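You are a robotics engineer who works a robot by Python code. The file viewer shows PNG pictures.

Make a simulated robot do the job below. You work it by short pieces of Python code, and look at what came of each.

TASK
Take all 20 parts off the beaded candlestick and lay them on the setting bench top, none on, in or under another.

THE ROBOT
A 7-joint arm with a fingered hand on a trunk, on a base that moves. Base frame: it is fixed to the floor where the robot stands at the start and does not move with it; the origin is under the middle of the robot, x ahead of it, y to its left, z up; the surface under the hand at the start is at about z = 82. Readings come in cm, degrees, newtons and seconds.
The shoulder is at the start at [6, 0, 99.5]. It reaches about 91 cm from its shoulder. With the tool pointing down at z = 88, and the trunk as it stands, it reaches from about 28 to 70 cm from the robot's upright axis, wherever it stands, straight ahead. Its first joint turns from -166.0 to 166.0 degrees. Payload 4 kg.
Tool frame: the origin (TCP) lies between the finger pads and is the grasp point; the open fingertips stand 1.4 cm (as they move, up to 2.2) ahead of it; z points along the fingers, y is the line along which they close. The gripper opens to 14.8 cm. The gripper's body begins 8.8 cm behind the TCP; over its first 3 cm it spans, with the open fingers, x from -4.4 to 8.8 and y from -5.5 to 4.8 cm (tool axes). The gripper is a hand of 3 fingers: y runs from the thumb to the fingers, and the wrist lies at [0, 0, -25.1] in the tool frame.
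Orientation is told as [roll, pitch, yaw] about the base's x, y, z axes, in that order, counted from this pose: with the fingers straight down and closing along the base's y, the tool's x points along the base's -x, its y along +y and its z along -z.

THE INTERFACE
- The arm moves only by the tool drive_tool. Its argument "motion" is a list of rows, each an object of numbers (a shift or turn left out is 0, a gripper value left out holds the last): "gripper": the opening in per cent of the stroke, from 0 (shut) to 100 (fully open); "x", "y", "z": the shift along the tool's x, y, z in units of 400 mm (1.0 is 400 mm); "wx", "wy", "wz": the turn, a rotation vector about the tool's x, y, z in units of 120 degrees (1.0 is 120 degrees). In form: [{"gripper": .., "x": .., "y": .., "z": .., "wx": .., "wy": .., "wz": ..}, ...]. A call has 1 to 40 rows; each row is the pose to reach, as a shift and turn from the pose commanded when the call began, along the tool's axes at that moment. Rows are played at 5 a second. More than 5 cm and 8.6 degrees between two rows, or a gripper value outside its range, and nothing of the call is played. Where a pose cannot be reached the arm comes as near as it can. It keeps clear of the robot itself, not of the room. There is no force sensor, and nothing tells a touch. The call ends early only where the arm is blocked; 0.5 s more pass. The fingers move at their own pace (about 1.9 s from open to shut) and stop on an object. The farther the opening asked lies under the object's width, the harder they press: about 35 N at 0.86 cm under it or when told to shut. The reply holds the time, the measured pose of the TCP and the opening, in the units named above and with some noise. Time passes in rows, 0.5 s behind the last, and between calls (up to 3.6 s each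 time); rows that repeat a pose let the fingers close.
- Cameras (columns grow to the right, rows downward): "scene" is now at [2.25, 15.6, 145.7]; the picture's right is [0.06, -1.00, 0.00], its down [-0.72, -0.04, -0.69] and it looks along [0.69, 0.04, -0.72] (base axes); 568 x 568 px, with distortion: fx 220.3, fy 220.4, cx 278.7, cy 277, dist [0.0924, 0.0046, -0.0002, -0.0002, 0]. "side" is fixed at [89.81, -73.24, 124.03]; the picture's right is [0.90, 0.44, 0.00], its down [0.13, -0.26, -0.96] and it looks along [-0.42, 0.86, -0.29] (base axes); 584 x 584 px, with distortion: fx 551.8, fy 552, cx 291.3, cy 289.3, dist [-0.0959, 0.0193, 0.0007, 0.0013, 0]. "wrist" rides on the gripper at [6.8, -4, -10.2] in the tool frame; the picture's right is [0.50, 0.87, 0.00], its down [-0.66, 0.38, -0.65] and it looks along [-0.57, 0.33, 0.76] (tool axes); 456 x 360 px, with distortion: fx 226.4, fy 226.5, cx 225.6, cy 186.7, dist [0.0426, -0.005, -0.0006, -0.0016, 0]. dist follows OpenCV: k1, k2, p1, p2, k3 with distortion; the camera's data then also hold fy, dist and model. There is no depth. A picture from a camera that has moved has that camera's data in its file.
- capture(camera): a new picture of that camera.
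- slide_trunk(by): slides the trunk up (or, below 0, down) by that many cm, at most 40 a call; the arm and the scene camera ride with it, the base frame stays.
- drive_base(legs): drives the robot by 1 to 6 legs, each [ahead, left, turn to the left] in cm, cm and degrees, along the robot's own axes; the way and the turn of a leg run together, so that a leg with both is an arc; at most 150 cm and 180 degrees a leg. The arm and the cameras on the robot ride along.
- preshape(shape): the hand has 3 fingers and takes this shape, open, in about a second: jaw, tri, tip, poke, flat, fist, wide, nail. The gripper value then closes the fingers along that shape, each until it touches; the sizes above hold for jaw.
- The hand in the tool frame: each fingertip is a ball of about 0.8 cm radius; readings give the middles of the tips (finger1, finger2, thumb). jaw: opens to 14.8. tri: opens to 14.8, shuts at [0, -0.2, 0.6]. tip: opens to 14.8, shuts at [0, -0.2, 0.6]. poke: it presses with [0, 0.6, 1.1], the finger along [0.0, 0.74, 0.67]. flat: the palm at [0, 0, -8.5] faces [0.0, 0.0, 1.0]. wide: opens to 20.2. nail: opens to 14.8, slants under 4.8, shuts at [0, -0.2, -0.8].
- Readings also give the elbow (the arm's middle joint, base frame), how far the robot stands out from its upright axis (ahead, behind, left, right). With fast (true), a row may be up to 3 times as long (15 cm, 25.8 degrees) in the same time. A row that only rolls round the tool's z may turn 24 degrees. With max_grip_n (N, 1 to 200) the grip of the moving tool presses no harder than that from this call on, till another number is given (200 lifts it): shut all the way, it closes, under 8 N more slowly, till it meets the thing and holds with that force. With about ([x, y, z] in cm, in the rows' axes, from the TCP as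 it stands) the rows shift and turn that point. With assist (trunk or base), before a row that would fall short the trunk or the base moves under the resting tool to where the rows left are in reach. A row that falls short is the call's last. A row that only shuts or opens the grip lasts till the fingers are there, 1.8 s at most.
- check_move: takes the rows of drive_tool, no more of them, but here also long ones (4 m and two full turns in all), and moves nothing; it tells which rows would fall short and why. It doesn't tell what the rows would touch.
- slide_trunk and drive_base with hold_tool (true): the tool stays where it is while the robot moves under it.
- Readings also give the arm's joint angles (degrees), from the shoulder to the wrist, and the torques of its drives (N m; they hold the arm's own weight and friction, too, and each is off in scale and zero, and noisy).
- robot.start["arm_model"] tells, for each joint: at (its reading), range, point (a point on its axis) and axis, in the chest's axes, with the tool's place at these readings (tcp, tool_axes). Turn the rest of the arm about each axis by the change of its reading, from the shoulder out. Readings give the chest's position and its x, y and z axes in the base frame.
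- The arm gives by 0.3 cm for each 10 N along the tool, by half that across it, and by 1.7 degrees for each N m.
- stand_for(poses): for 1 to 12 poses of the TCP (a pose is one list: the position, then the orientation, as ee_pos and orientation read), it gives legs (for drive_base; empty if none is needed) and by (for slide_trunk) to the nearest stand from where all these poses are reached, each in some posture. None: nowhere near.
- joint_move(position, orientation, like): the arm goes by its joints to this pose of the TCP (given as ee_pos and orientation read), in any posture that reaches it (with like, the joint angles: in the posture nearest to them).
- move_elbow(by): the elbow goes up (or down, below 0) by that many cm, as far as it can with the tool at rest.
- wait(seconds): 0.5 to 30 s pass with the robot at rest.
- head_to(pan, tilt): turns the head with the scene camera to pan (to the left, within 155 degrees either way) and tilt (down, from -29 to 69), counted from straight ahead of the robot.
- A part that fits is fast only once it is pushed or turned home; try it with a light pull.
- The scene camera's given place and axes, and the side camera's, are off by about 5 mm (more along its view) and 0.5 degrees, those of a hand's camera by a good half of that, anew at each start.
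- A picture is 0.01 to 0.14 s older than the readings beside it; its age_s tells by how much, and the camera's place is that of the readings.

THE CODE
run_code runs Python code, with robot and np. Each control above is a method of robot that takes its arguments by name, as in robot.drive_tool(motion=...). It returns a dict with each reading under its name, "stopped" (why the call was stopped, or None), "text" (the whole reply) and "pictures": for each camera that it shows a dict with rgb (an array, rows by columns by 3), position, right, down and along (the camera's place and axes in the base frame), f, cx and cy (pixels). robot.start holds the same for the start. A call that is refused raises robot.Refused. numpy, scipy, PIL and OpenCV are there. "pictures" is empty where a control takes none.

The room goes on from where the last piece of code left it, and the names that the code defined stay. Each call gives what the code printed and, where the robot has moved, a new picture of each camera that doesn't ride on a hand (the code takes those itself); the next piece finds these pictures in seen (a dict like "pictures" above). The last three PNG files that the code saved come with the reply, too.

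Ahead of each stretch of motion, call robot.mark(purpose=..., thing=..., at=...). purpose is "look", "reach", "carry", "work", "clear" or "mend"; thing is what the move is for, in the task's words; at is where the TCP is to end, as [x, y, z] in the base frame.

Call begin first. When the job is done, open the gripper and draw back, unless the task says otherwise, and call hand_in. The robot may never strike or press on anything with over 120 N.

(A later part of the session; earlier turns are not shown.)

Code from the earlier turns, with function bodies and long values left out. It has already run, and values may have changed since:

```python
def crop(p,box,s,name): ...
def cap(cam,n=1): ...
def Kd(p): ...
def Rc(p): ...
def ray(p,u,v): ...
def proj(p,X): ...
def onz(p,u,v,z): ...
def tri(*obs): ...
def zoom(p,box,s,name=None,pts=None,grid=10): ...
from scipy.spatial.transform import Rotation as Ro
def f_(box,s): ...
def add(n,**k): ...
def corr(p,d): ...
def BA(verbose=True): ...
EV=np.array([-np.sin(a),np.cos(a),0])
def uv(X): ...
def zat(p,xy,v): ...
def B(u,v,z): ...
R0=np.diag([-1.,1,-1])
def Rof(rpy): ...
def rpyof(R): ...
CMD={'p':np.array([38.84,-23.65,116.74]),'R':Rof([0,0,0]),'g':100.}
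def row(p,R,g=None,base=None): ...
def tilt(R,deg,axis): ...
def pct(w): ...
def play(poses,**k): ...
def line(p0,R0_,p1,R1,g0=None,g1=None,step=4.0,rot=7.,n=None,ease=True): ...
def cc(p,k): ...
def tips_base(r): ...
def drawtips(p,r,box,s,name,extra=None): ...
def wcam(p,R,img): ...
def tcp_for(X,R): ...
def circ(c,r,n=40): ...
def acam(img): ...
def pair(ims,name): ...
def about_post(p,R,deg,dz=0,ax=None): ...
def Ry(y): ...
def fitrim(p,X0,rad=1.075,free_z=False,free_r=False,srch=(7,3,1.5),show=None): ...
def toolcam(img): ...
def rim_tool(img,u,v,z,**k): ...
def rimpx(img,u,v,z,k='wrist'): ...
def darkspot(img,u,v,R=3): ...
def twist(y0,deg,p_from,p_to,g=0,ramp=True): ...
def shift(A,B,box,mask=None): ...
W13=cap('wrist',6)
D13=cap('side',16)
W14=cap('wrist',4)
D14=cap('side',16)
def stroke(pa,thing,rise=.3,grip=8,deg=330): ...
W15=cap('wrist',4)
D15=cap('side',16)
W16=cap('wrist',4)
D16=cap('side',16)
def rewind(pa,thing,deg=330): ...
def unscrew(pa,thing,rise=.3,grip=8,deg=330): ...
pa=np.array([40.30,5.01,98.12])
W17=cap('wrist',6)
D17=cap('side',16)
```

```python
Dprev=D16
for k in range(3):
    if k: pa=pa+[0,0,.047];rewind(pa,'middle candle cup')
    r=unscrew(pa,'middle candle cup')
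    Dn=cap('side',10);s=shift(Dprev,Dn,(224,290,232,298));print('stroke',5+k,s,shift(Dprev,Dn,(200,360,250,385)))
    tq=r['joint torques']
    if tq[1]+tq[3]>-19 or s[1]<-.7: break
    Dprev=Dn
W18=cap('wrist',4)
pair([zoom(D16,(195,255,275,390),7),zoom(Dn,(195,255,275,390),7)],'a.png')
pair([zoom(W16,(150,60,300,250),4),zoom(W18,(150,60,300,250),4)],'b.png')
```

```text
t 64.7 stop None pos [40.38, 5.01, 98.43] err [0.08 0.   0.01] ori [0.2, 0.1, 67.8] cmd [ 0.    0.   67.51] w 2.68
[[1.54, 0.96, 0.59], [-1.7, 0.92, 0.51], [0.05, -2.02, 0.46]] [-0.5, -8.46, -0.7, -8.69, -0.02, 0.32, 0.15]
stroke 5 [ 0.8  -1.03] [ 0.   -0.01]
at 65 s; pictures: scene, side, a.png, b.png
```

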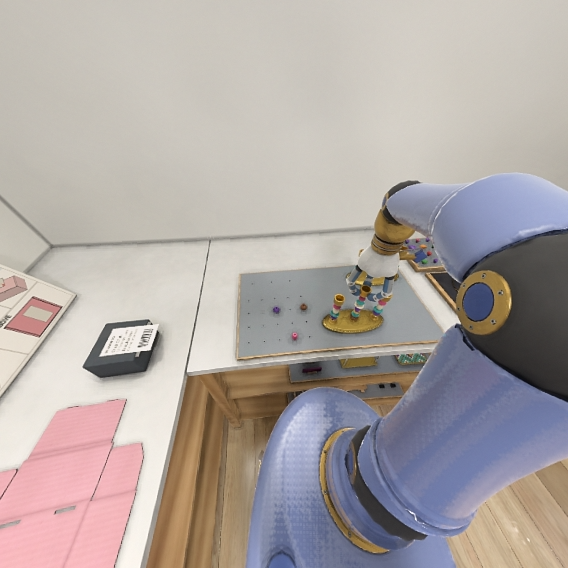

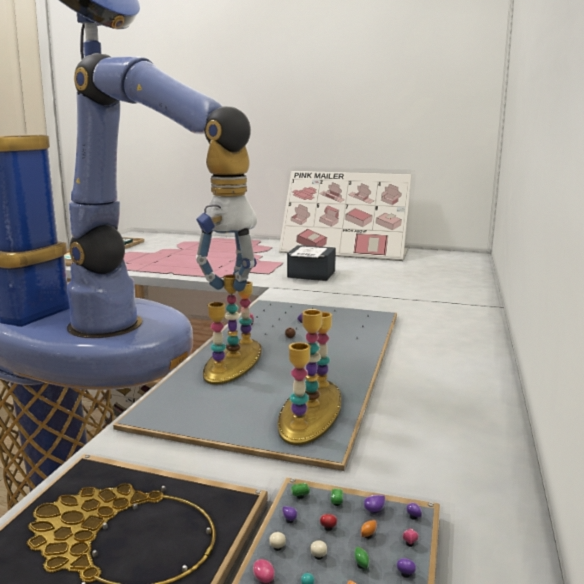

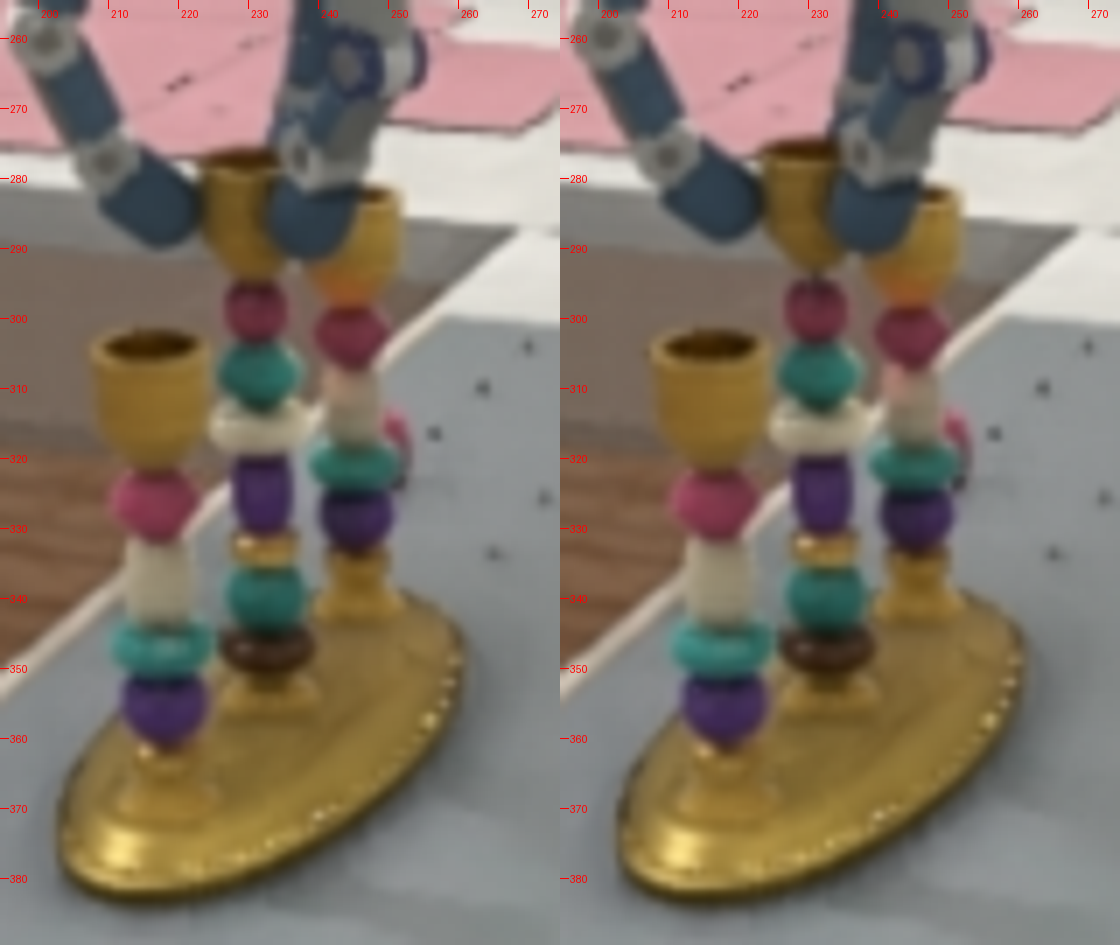

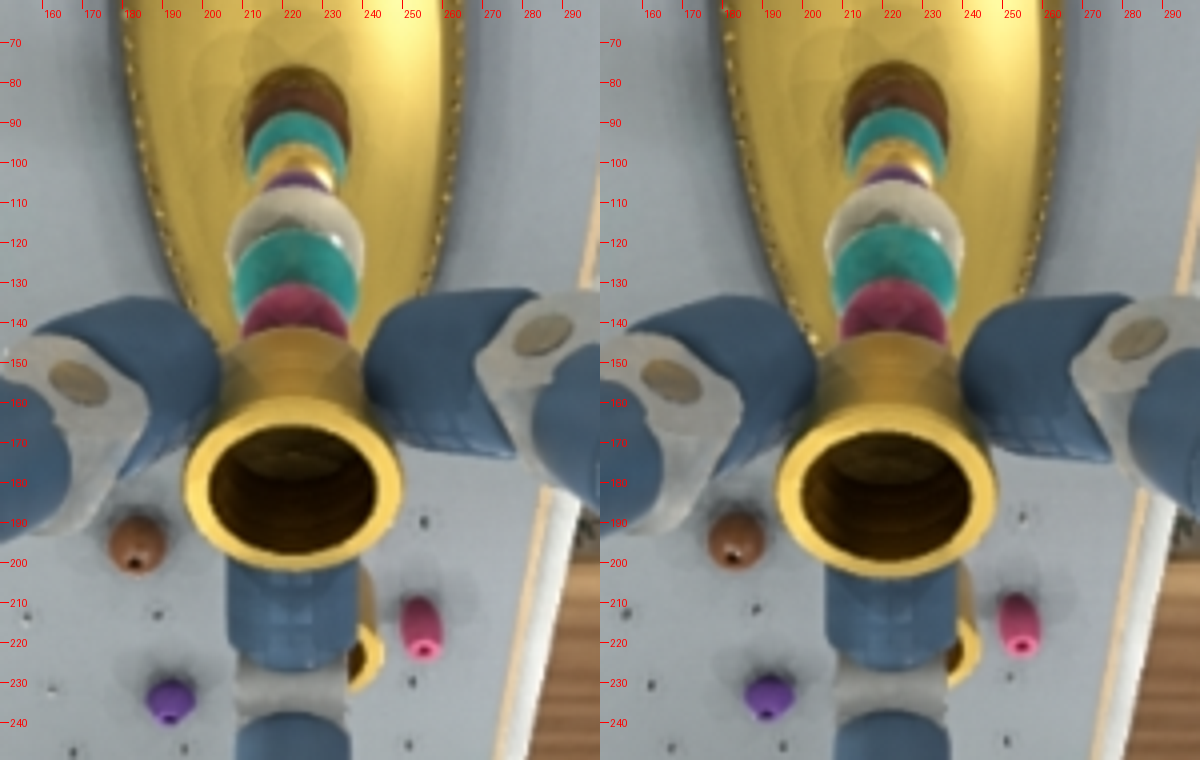

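```python
def resample(P,vmax=4.2,v0=1.2,v1=0.8,acc=1.1,vlim=None,nmin=0):
    P=np.array(P);s=np.r_[0,np.cumsum(np.linalg.norm(np.diff(P,axis=0),axis=1))];L=s[-1]
    v=np.minimum(vmax,np.minimum(np.sqrt(v0**2+2*acc*s),np.sqrt(v1**2+2*acc*(L-s))))
    if vlim is not None:
        v=np.minimum(v,vlim(P))
        for i in range(1,len(v)): v[i]=min(v[i],np.sqrt(v[i-1]**2+2*acc*(s[i]-s[i-1])))
        for i in range(len(v)-2,-1,-1): v[i]=min(v[i],np.sqrt(v[i+1]**2+2*acc*(s[i+1]-s[i])))
    t=np.r_[0,np.cumsum(np.diff(s)/((v[1:]+v[:-1])/2))];n=max(int(np.ceil(t[-1])),nmin)
    si=np.interp(np.arange(1,n+1)/n*t[-1],t,s)
    return np.array([np.interp(si,s,P[:,k]) for k in range(3)]).T
def bez(a,b,c,d,n=120):
    t=np.linspace(0,1,n)[:,None];return (1-t)**3*a+3*t*(1-t)**2*b+3*t*t*(1-t)*c+t**3*d
Z=np.array([0,0,1.])
def arc(a,za,ha,b,zb,hb):
    a=np.array(a,float);b=np.array(b,float);A=np.r_[a[:2],za];Bq=np.r_[b[:2],zb]
    return np.r_[np.linspace(a,A,30)[:-1],bez(A,A+ha*Z,Bq+hb*Z,Bq),np.linspace(Bq,b,30)[1:]]
def smooth(s): s=np.clip(s,0,1);return s*s*(3-2*s)
def with_yaw(Pn,a,b,y0,y1,g0,g1=None,t1=0.,t0=0.):
    # turn (and lean) while the hand travels sideways
    a=np.array(a);b=np.array(b);h=np.clip(((Pn[:,:2]-a[:2])@(b-a)[:2])/np.sum((b-a)[:2]**2),0,1)
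    i0=max(np.argmax(h>.004)-1,0);i1=np.argmax(h>.996);k=np.clip((np.arange(len(Pn))-i0)/max(i1-i0,1),0,1);k=.6*k+.4*smooth(k)
    return [(p,tilt(Ry(y0+(y1-y0)*q),-(t0+(t1-t0)*q),EV),g0 if g1 is None else g0+(g1-g0)*q) for p,q in zip(Pn,k)]
def chk(poses):
    t=robot.check_move(motion=[row(p,R) for p,R,g in poses])['text'].split('\n')[0]
    Ps=np.array([CMD['p']]+[p for p,_,_ in poses]);Rs=[CMD['R']]+[R for _,R,_ in poses]
    print(len(poses),'rows',t,'| max step',np.linalg.norm(np.diff(Ps,axis=0),axis=1).max().round(2),'turn',max(np.degrees(Ro.from_matrix(a.T@b).magnitude()) for a,b in zip(Rs,Rs[1:])).round(1))
    return t.startswith('every')
a=CMD['p'].copy();b=B(69.0,15.5,85.2)
Pn=resample(arc(a,a[2]+2.2,4.5,b,87,8),v0=.6,v1=.6,vlim=lambda P:np.where((np.linalg.norm(P[:,:2]-a[:2],axis=1)<.01),1.0,9))
poses=with_yaw(Pn,a,b,CMD['yaw'],CMD['yaw']-130,0)
print(np.array([[*uv(p),p[2]] for p in Pn]))
if chk(poses):
    robot.mark(purpose='carry',thing='middle candle cup',at=[float(b[0]),float(b[1]),84.5])
    try:
        r=play(poses);CMD['yaw']-=130
        print(r['fingertips'],r['joint torques'],r['joint angles'])
        W19=cap('wrist',4);D19=cap('side',10)
        u,v=proj(cc(D19,'side'),b)[0].astype(int)
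        zoom(D19,(u-40,v-40,u+40,v+35),10,'a.png',pts=proj(cc(D19,'side'),[[*b[:2],z] for z in (82,83,84,85,86)]))
        zoom(W19,(100,40,350,280),4,'b.png')
        zoom(D19,(195,265,275,390),7,'c.png')
    except robot.Refused as e: print(e)
```

```text
[[ 40.57  -1.72  99.31]
 [ 40.57  -1.72 100.28]
 [ 40.86  -1.54 101.27]
 [ 42.52  -0.54 101.73]
 [ 45.11   1.03 101.5 ]
 [ 48.41   3.03 100.74]
 [ 51.75   5.05  99.67]
 [ 55.04   7.04  98.39]
 [ 58.26   9.    96.92]
 [ 61.41  10.9   95.22]
 [ 64.43  12.73  93.23]
 [ 67.13  14.37  90.84]
 [ 68.74  15.34  88.36]
 [ 69.    15.5   86.29]
 [ 69.    15.5   85.2 ]]
15 rows every row is in reach | max step 4.05 turn 12.9
row 4 steps farther than a row can; nothing moved
at 65 s; pictures: scene, side
```

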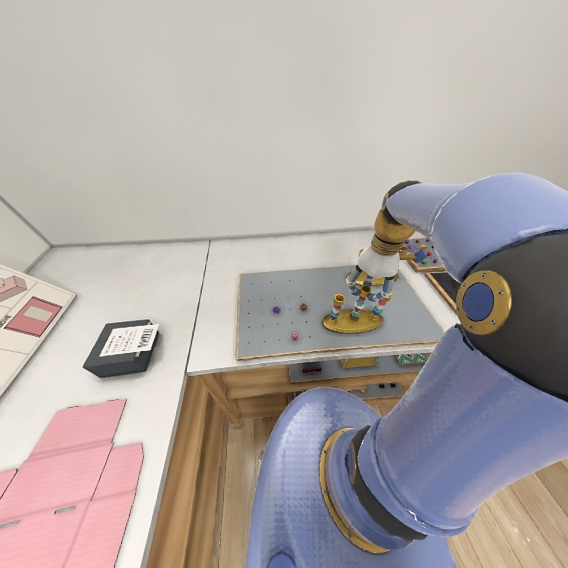

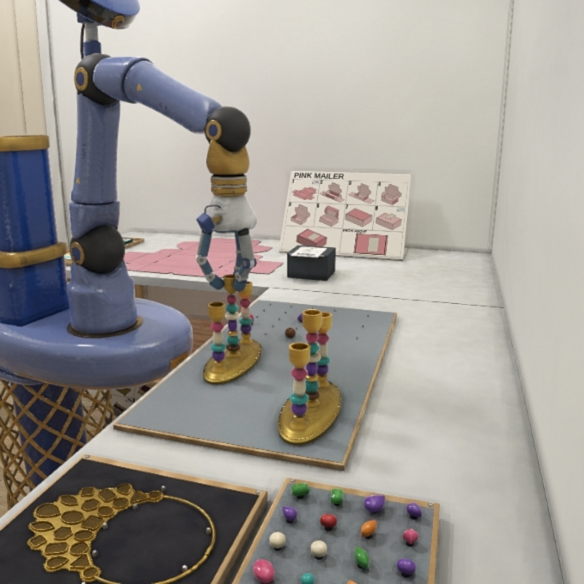

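```python
def yaw_lin(Pn,y0,y1,g0,g1=None,t0=0.,t1=0.,i0=0,i1=None):
    i1=len(Pn) if i1 is None else i1
    k=np.clip((np.arange(1,len(Pn)+1)-i0)/(i1-i0),0,1)
    return [(p,tilt(Ry(y0+(y1-y0)*q),-(t0+(t1-t0)*q),EV),g0 if g1 is None else g0+(g1-g0)*q) for p,q in zip(Pn,k)]
poses=yaw_lin(Pn,CMD['yaw'],CMD['yaw']-100,0,i0=2,i1=14)
if chk(poses):
    robot.mark(purpose='carry',thing='middle candle cup',at=[float(b[0]),float(b[1]),84.5])
    r=play(poses);CMD['yaw']-=100
    print(r['fingertips'],r['joint torques'],r['joint angles'])
    W19=cap('wrist',4);D19=cap('side',10)
    u,v=proj(cc(D19,'side'),b)[0].astype(int)
    zoom(D19,(u-40,v-40,u+40,v+35),10,'a.png',pts=proj(cc(D19,'side'),[[*b[:2],z] for z in (82,83,84,85,86)]))
    zoom(W19,(100,40,350,280),4,'b.png')
    zoom(D19,(195,265,275,390),7,'c.png')
```

```text
15 rows every row is in reach | max step 4.05 turn 8.3
t 68.1 stop None pos [65.47, 26.6, 85.29] err [-0.02 -0.08  0.09] ori [-0.1, 0.1, -32.7] cmd [  0.     0.   -32.49] w 2.73
[[1.61, 0.89, 0.45], [-1.69, 1.02, 0.43], [0.05, -2.02, 0.46]] [-0.86, -19.45, -0.76, -8.49, -0.14, 0.25, 0.02] [-15.6, 60.2, -1.1, 41.2, 1.0, 78.7, -42.6]
at 68 s; pictures: scene, side, a.png, b.png, c.png
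```

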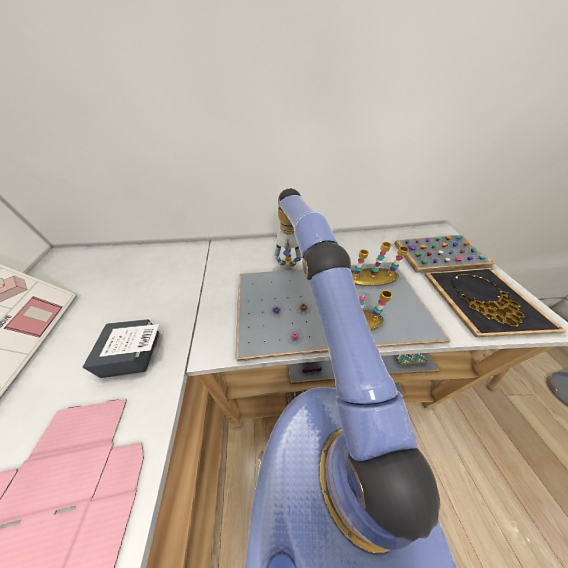

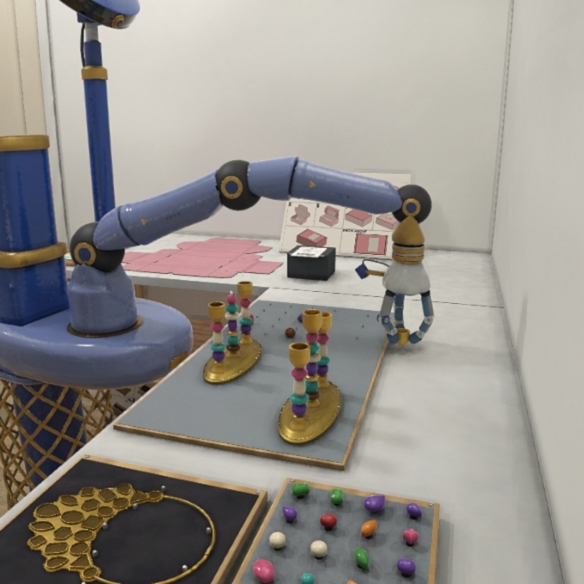

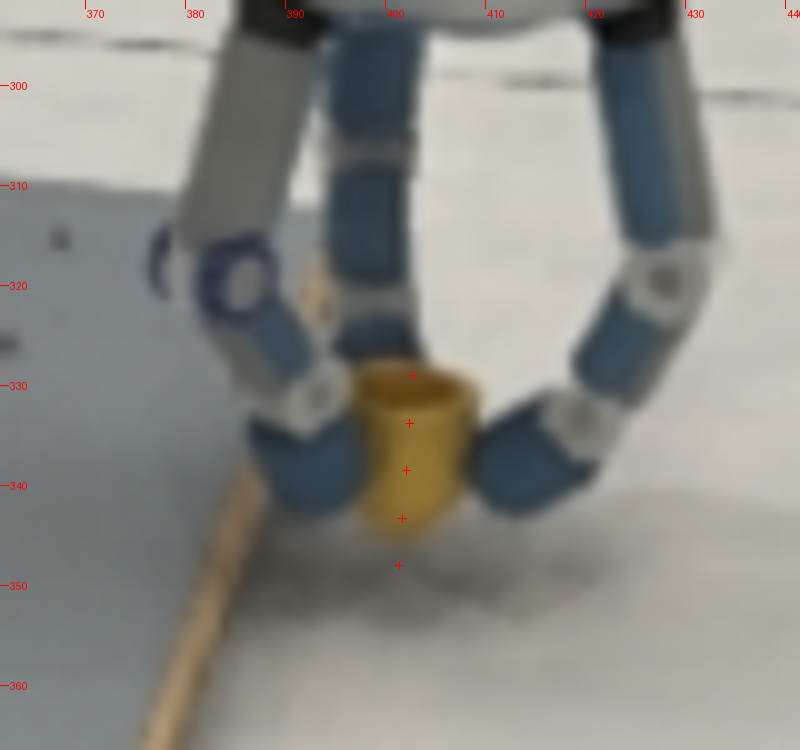

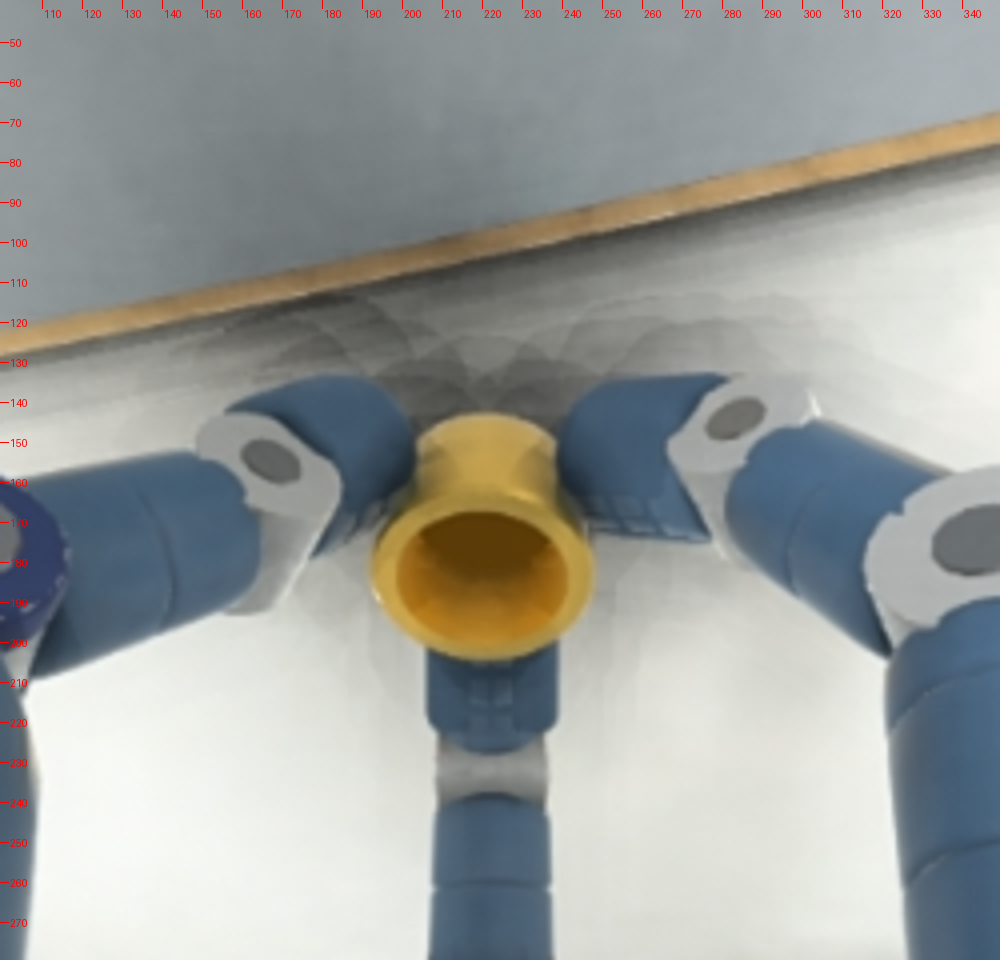

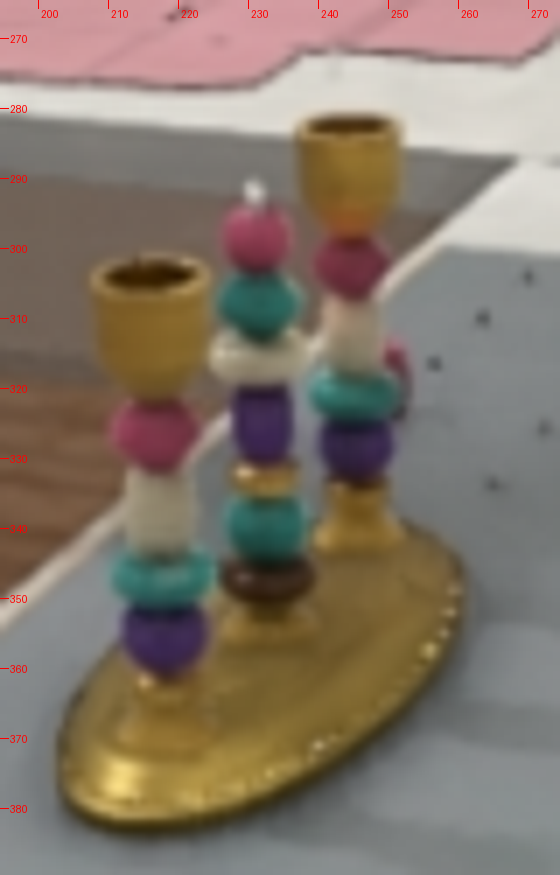

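```python
b=CMD['p'].copy();R_=CMD['R']
r=play([(b-.35*Z,R_,0),(b-.6*Z,R_,0),(b-.75*Z,R_,0)])
print(r['fingertips'],r['joint torques'])
W20=cap('wrist',4);D20=cap('side',10)
pair([zoom(D19,(u-30,v-25,u+30,v+30),10),zoom(D20,(u-30,v-25,u+30,v+30),10)],'a.png')
pair([zoom(W19,(150,90,300,250),4),zoom(W20,(150,90,300,250),4)],'b.png')
print(shift(W19,W20,(195,145,245,200)),shift(D19,D20,(u-8,v-10,u+8,v+4)))
```

```text
t 69.2 stop None pos [65.55, 26.6, 84.39] err [ 0.06 -0.08 -0.06] ori [0.0, 0.1, -32.3] cmd [  0.     0.   -32.49] w 2.71
[[1.67, 0.99, 0.52], [-1.66, 0.96, 0.53], [0.05, -2.02, 0.46]] [-0.73, -19.87, -1.05, -8.79, -0.13, 0.38, 0.11]
[-0.03  0.49] [0.19 3.85]
at 69 s; pictures: scene, side, a.png, b.png
```

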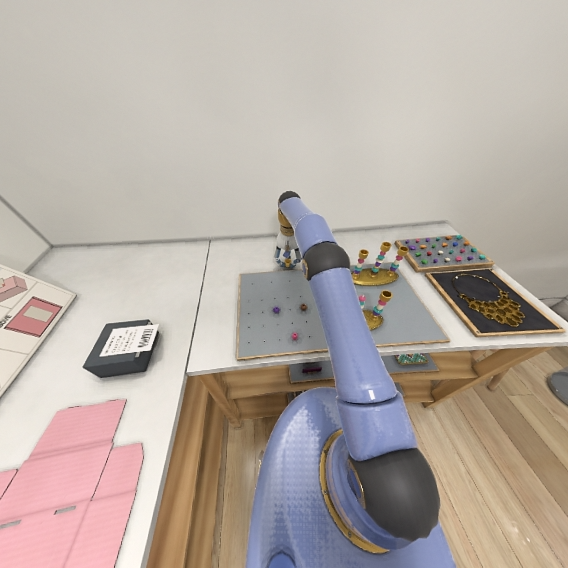

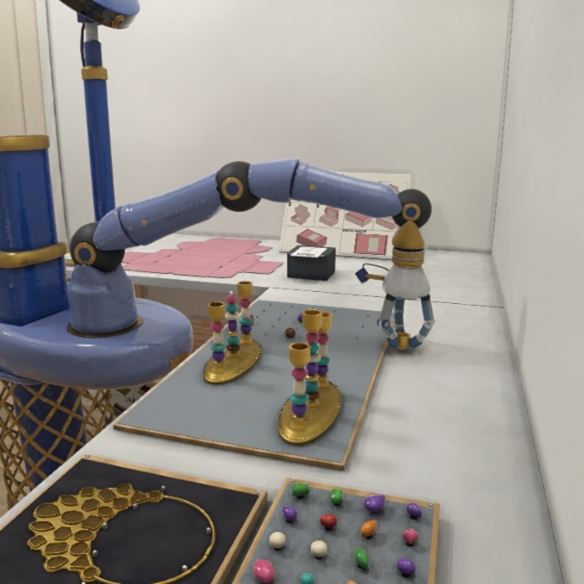

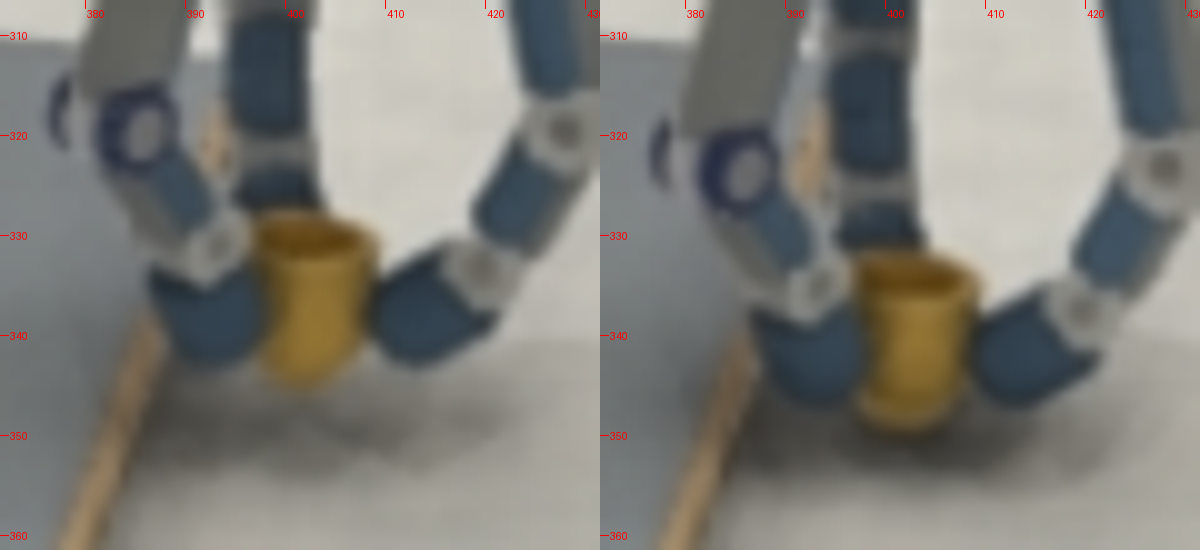

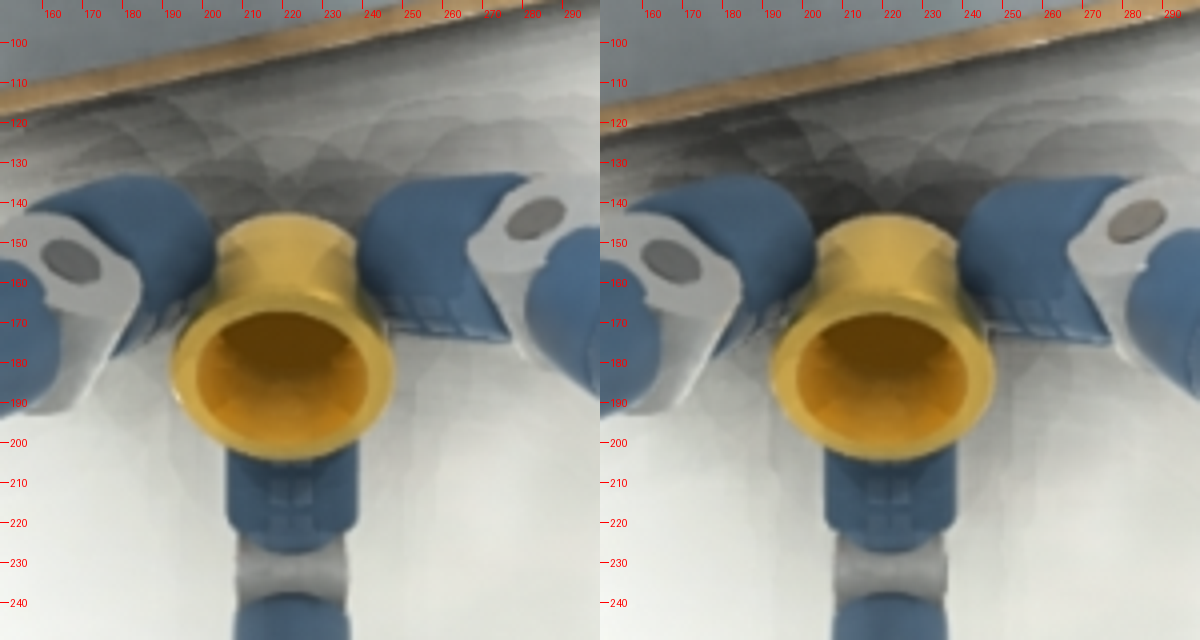

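```python
b=CMD['p'].copy()
r=play([(b-.13*Z,R_,0)])
print(r['fingertips'],r['joint torques'])
W21=cap('wrist',4);D21=cap('side',10)
print(shift(W20,W21,(195,145,245,200)),shift(W20,W21,(150,95,300,125)),shift(D20,D21,(u-8,v-10,u+8,v+4)))
```

```text
t 69.6 stop None pos [65.58, 26.62, 84.36] err [ 0.09 -0.06  0.04] ori [0.0, 0.1, -32.3] cmd [  0.     0.   -32.49] w 2.71
[[1.67, 0.99, 0.52], [-1.66, 0.96, 0.53], [0.05, -2.02, 0.46]] [-0.62, -19.78, -0.97, -8.72, -0.11, 0.31, 0.08]
[-0.02 -0.02] [-0.65 -0.31] [0.13 0.03]
at 70 s; pictures: scene, side
```

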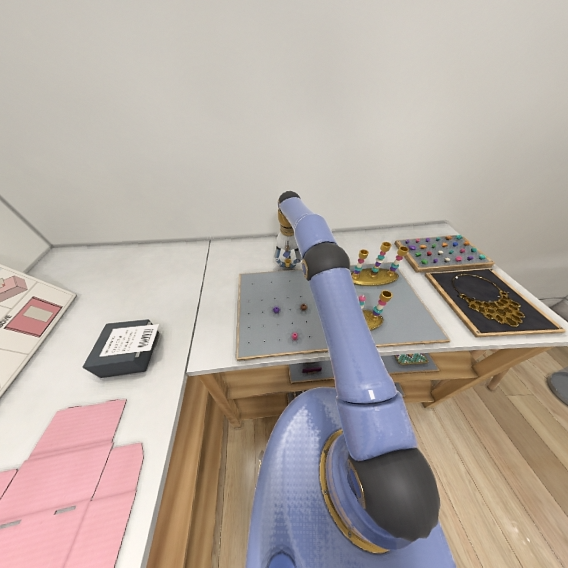

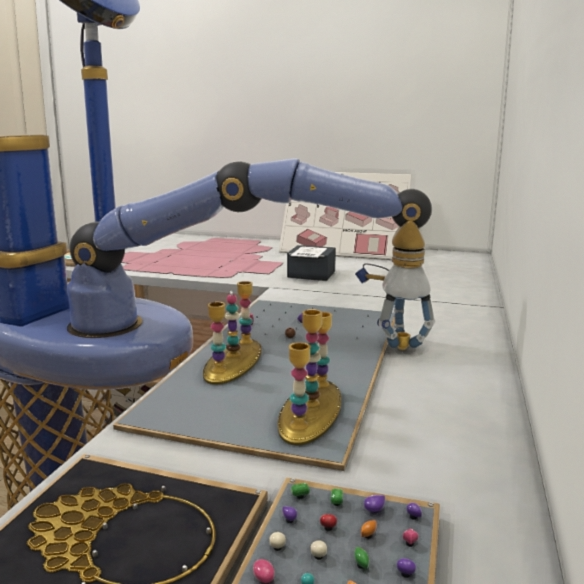

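```python
b=CMD['p'].copy()
r=play([(b-.1*Z,R_,0),(b-.2*Z,R_,0)])
print(r['fingertips'],r['joint torques'])
W22=cap('wrist',4);D22=cap('side',10)
print(shift(W20,W22,(195,145,245,200)),shift(W20,W22,(150,95,300,125)),shift(D20,D22,(u-8,v-10,u+8,v+4)),shift(D20,D22,(385,255,430,295)))
pair([zoom(D20,(u-30,v-25,u+30,v+30),10),zoom(D22,(u-30,v-25,u+30,v+30),10)],'a.png')
```

```text
t 70.3 stop None pos [65.61, 26.57, 84.22] err [ 0.12 -0.11  0.1 ] ori [0.1, 0.0, -32.3] cmd [  0.     0.   -32.49] w 2.71
[[1.67, 0.99, 0.52], [-1.66, 0.96, 0.53], [0.05, -2.02, 0.46]] [-0.75, -19.13, -1.13, -8.16, -0.11, 0.35, 0.11]
[0.05 0.13] [ 0.32 -0.02] [0.23 0.64] [0.19 0.65]
at 70 s; pictures: scene, side, a.png
```

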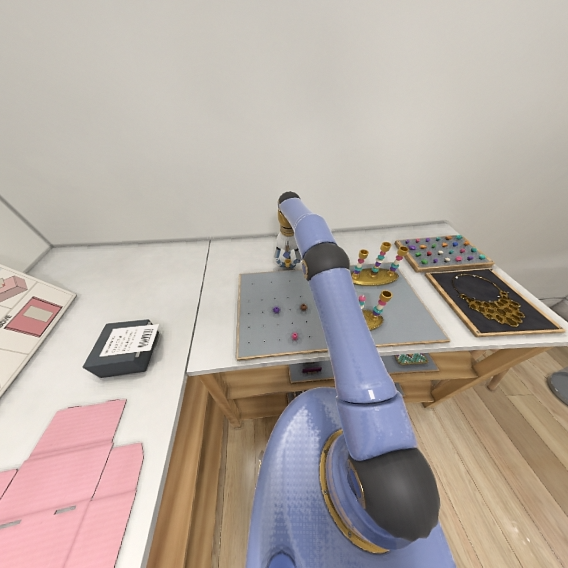

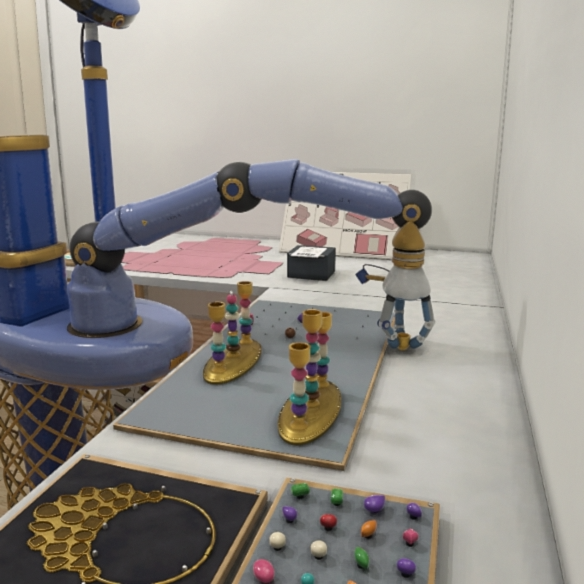

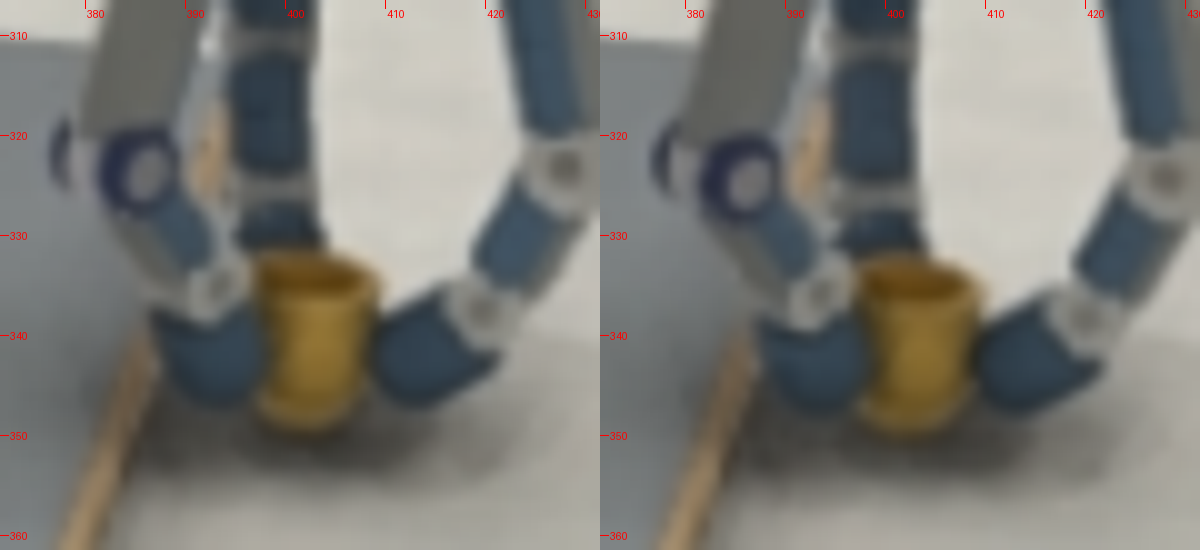

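```python
SH=np.array([4.32,9.92])
def yaw_for_j7(p,j7): return np.degrees(np.arctan2(p[1]-SH[1],p[0]-SH[0]))-90.1-j7
PLACED={'cupM':CMD['p'].copy()}
TZ=81.85
POST={'M':np.array([40.33,4.94]),'L':np.array([39.17,11.45]),'R':np.array([41.49,-1.57])}
a=CMD['p'].copy();R_=CMD['R']
robot.mark(purpose='clear',thing='middle candle cup',at=(a+3*Z).tolist())
r=play([(a+.05*Z,R_,4.0)])
D23=cap('side',4)
b=np.r_[POST['L'],99.6]
Pn=resample(arc(a,a[2]+2.6,9,b,b[2]+.01,3.5),v0=1.0,v1=1.0)
print(np.array([[*uv(p),p[2]] for p in Pn]))
y1=CMD['yaw']-8.4*len(Pn);y2=yaw_for_j7(b,165)
poses=yaw_lin(Pn,CMD['yaw'],y1,4.0)+twist(y1,y2-y1,b,b,g=4.0,ramp=False)
if chk(poses):
    robot.mark(purpose='reach',thing='left candle cup',at=[*POST['L'].tolist(),95.45])
    r=play(poses);CMD['yaw']=y2
    print(r['joint angles'])
    W24=cap('wrist',6);D24=cap('side',10)
    pair([zoom(D23,(u-30,v-25,u+30,v+30),10),zoom(D24,(u-30,v-25,u+30,v+30),10)],'a.png')
    zoom(W24,(0,0,456,360),2.5,'b.png',pts=proj(acam(W24),[[*POST['L'],95.96]]),grid=20)
```

```text
t 71.7 stop None pos [65.61, 26.58, 84.19] err [ 0.12 -0.1   0.02] ori [0.0, 0.0, -32.3] cmd [  0.     0.   -32.49] w 4.02
[[ 69.    15.5   85.55]
 [ 68.82  15.43  87.95]
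 [ 67.13  14.8   90.78]
 [ 64.24  13.71  93.24]
 [ 61.    12.5   95.17]
 [ 57.6   11.22  96.76]
 [ 54.1    9.91  98.08]
 [ 50.54   8.58  99.18]
 [ 46.92   7.22 100.02]
 [ 43.77   6.04 100.46]
 [ 41.51   5.19 100.39]
 [ 40.52   4.82  99.6 ]]
18 rows every row is in reach | max step 3.96 turn 19.9
t 75.8 stop None pos [39.41, 11.54, 99.7] err [0.24 0.09 0.1 ] ori [-0.3, -0.1, 107.0] cmd [  0.     0.   107.41] w 4.04
[-18.6, -0.3, -16.1, 111.9, 0.0, 68.3, 165.5]
at 76 s; pictures: scene, side, a.png, b.png
```

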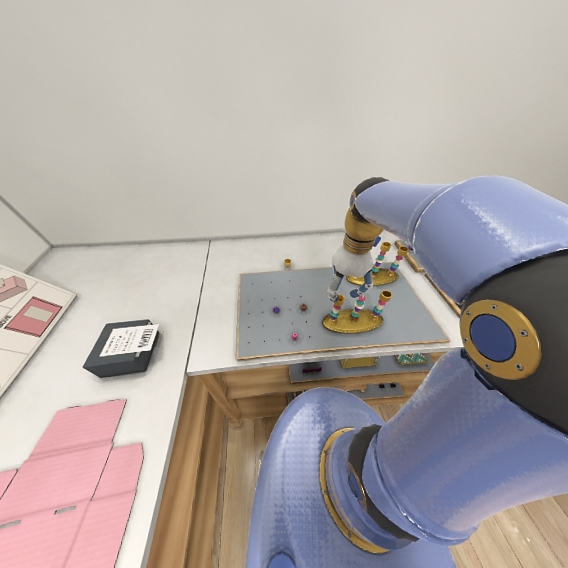

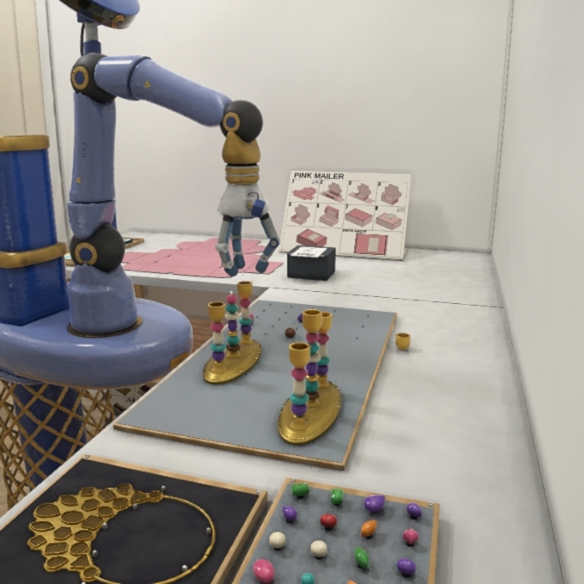

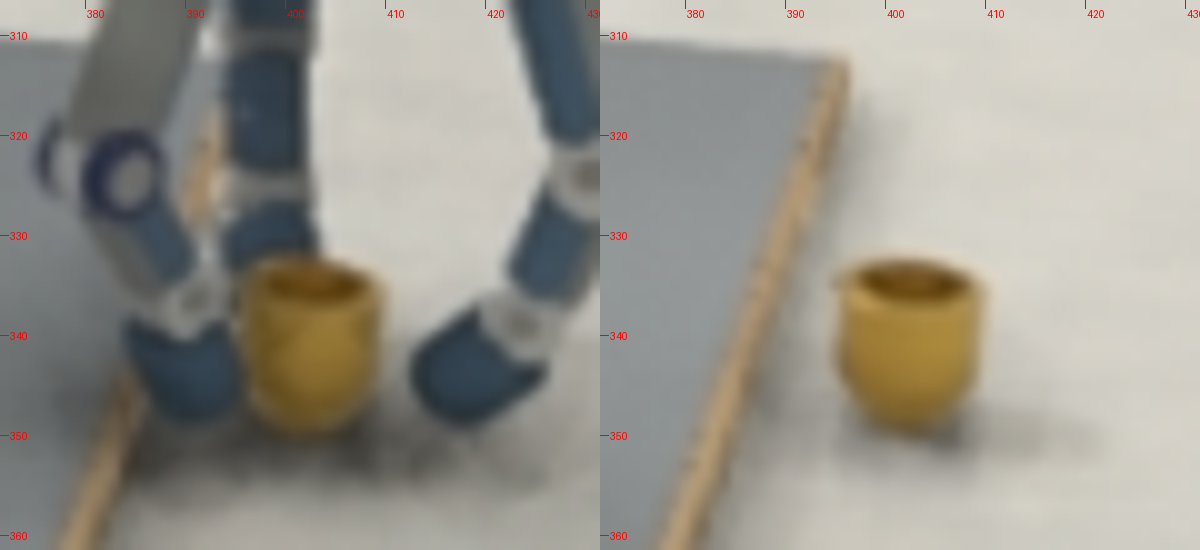

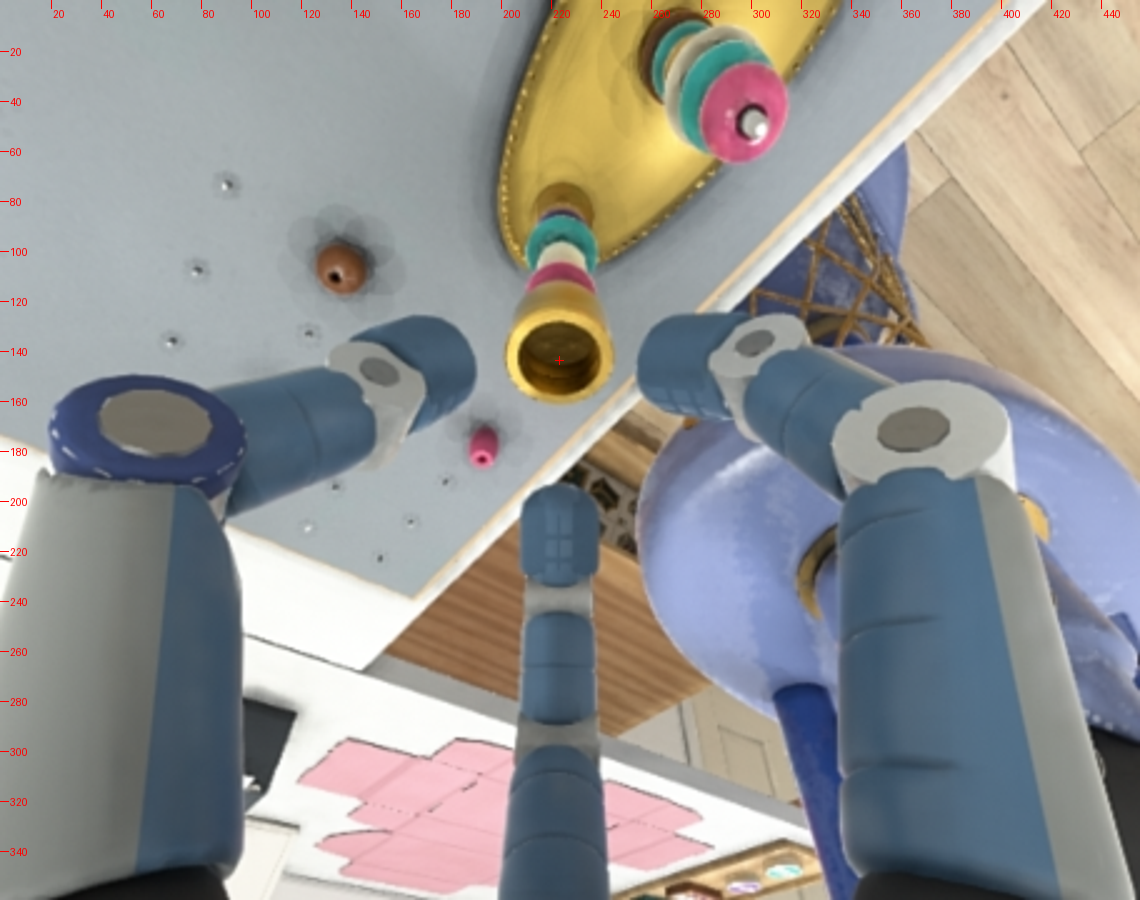

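```python
def hand2base(d): 
    return CMD['R']@R0@np.array([d[0],d[1],0.])
o=rim_tool(W24,223,143,95.96-99.65,free_r=True);print(o,hand2base(o[0]))
pa=np.r_[CMD['p'][:2]+hand2base(o[0])[:2]*.7,95.45];R_=CMD['R']
r=play([(pa+2.6*Z,R_,4.0),(pa+.8*Z,R_,4.0),(pa,R_,4.0)])
W25=cap('wrist',6);D25=cap('side',10)
o=rim_tool(W25,221,182,.5,free_r=True);print(o,hand2base(o[0]))
zoom(W25,(100,0,400,260),3.5,'a.png');zoom(D25,(195,255,285,390),7,'b.png')
```

```text
(array([ 0.1 , -0.01, -3.69]), np.float64(1.086), 0.08) [-0.02  0.1   0.  ]
t 76.8 stop None pos [39.2, 11.52, 95.58] err [0.05 0.   0.13] ori [-0.1, -0.1, 107.2] cmd [  0.     0.   107.41] w 4.04
(array([ 0.04, -0.08,  0.5 ]), np.float64(1.092), 0.07) [0.07 0.06 0.  ]
at 77 s; pictures: scene, side, a.png, b.png
```

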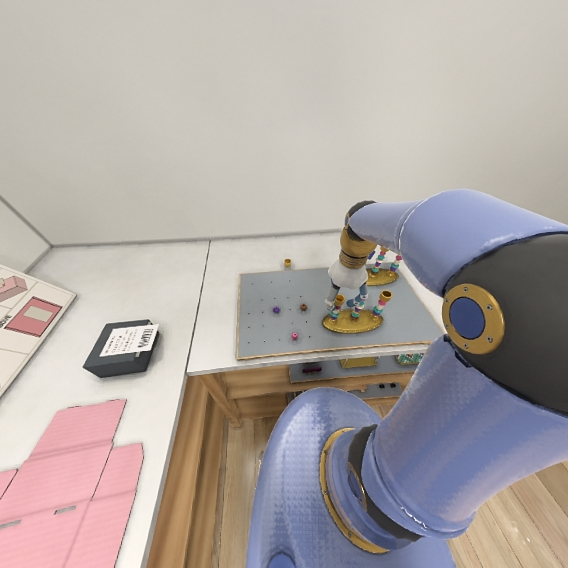

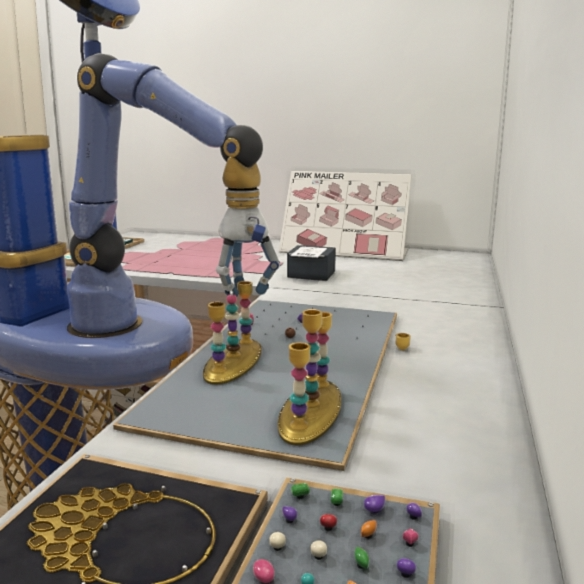

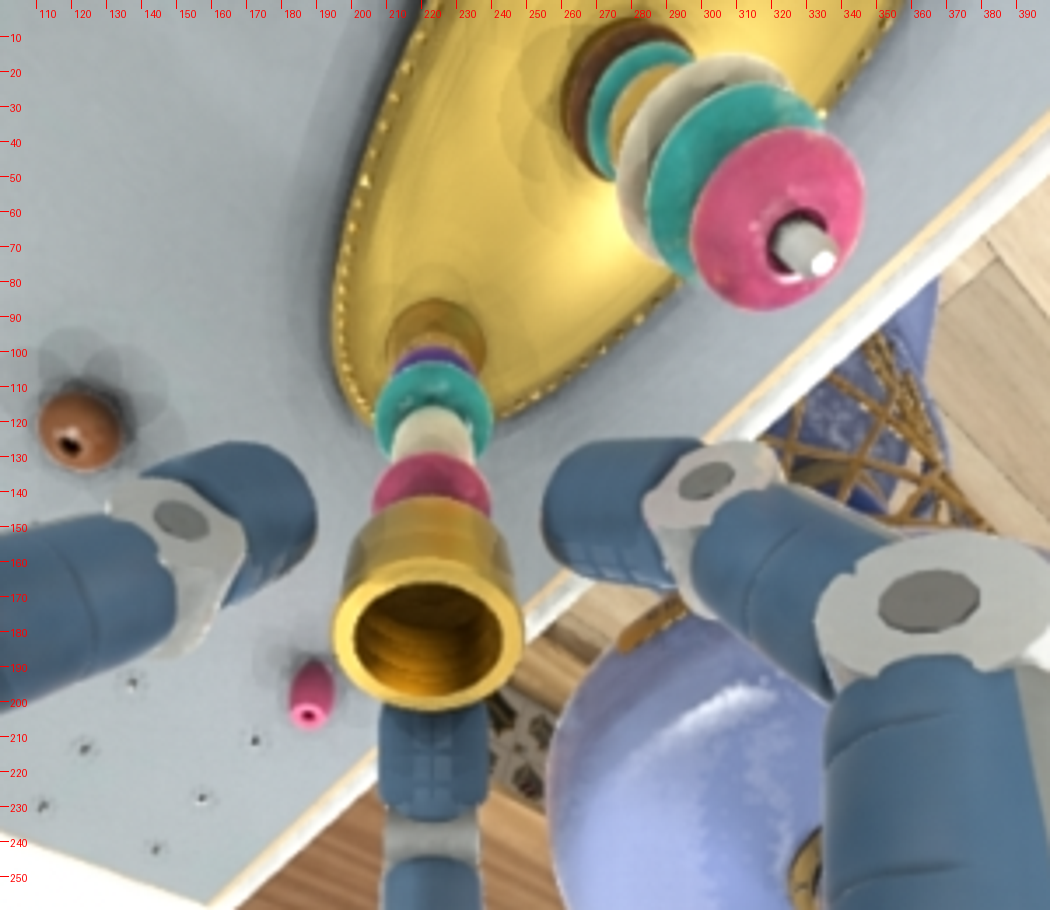

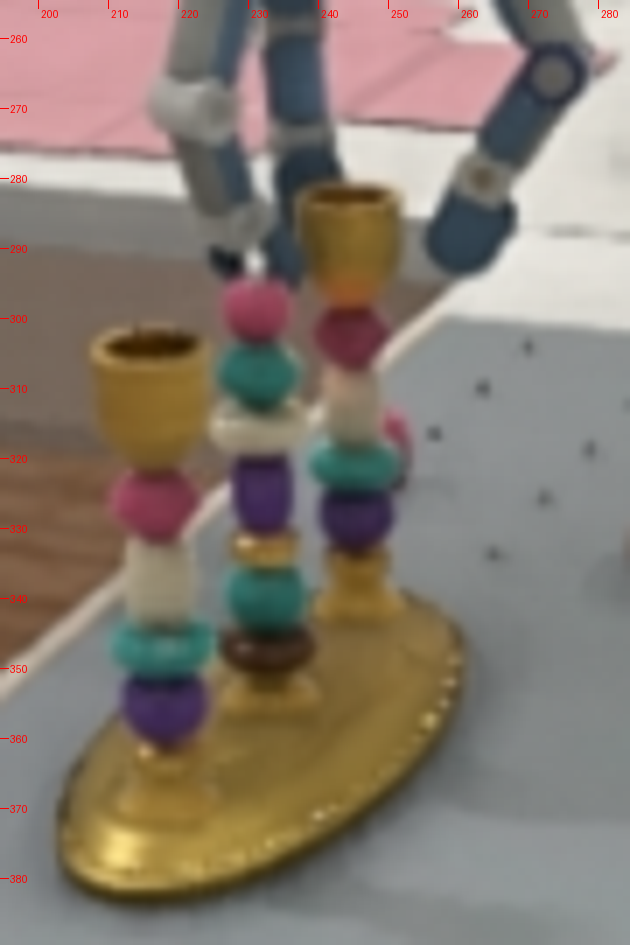

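```python
pa=pa+[.04,.03,0];R_=CMD['R']
robot.mark(purpose='work',thing='left candle cup',at=pa.tolist())
r=play([(pa,R_,3.2),(pa,R_,0),(pa,R_,0)]+[(pa,Ry(CMD['yaw']+d),0) for d in (6,16,30,46,64,80)],max_grip_n=18);CMD['yaw']+=80
def lag(r):
    f=np.array(r['fingertips']);return round(-.5*f[0,0]+.866*f[0,1],2),round(-.5*f[1,0]-.866*f[1,1],2)
print(r['fingertips'],r['joint torques'],lag(r))
D26=cap('side',8);print(shift(D25,D26,(200,360,250,385)),shift(D25,D26,(206,298,226,322)))
zoom(cap('wrist',3),(100,0,400,260),3.5,'a.png')
```

```text
t 80.1 stop None pos [39.23, 11.48, 95.49] err [ 0.04 -0.07  0.04] ori [0.3, 0.0, -172.8] cmd [   0.      0.   -172.59] w 2.86
[[1.59, 0.86, 0.32], [-1.61, 0.84, 0.46], [0.03, -1.88, 0.36]] [-0.7, -8.76, -0.92, -9.02, -0.18, 0.09, 0.01] (np.float64(-0.05), np.float64(0.08))
[0.02 0.01] [-0.06  0.02]
at 80 s; pictures: scene, side, a.png
```

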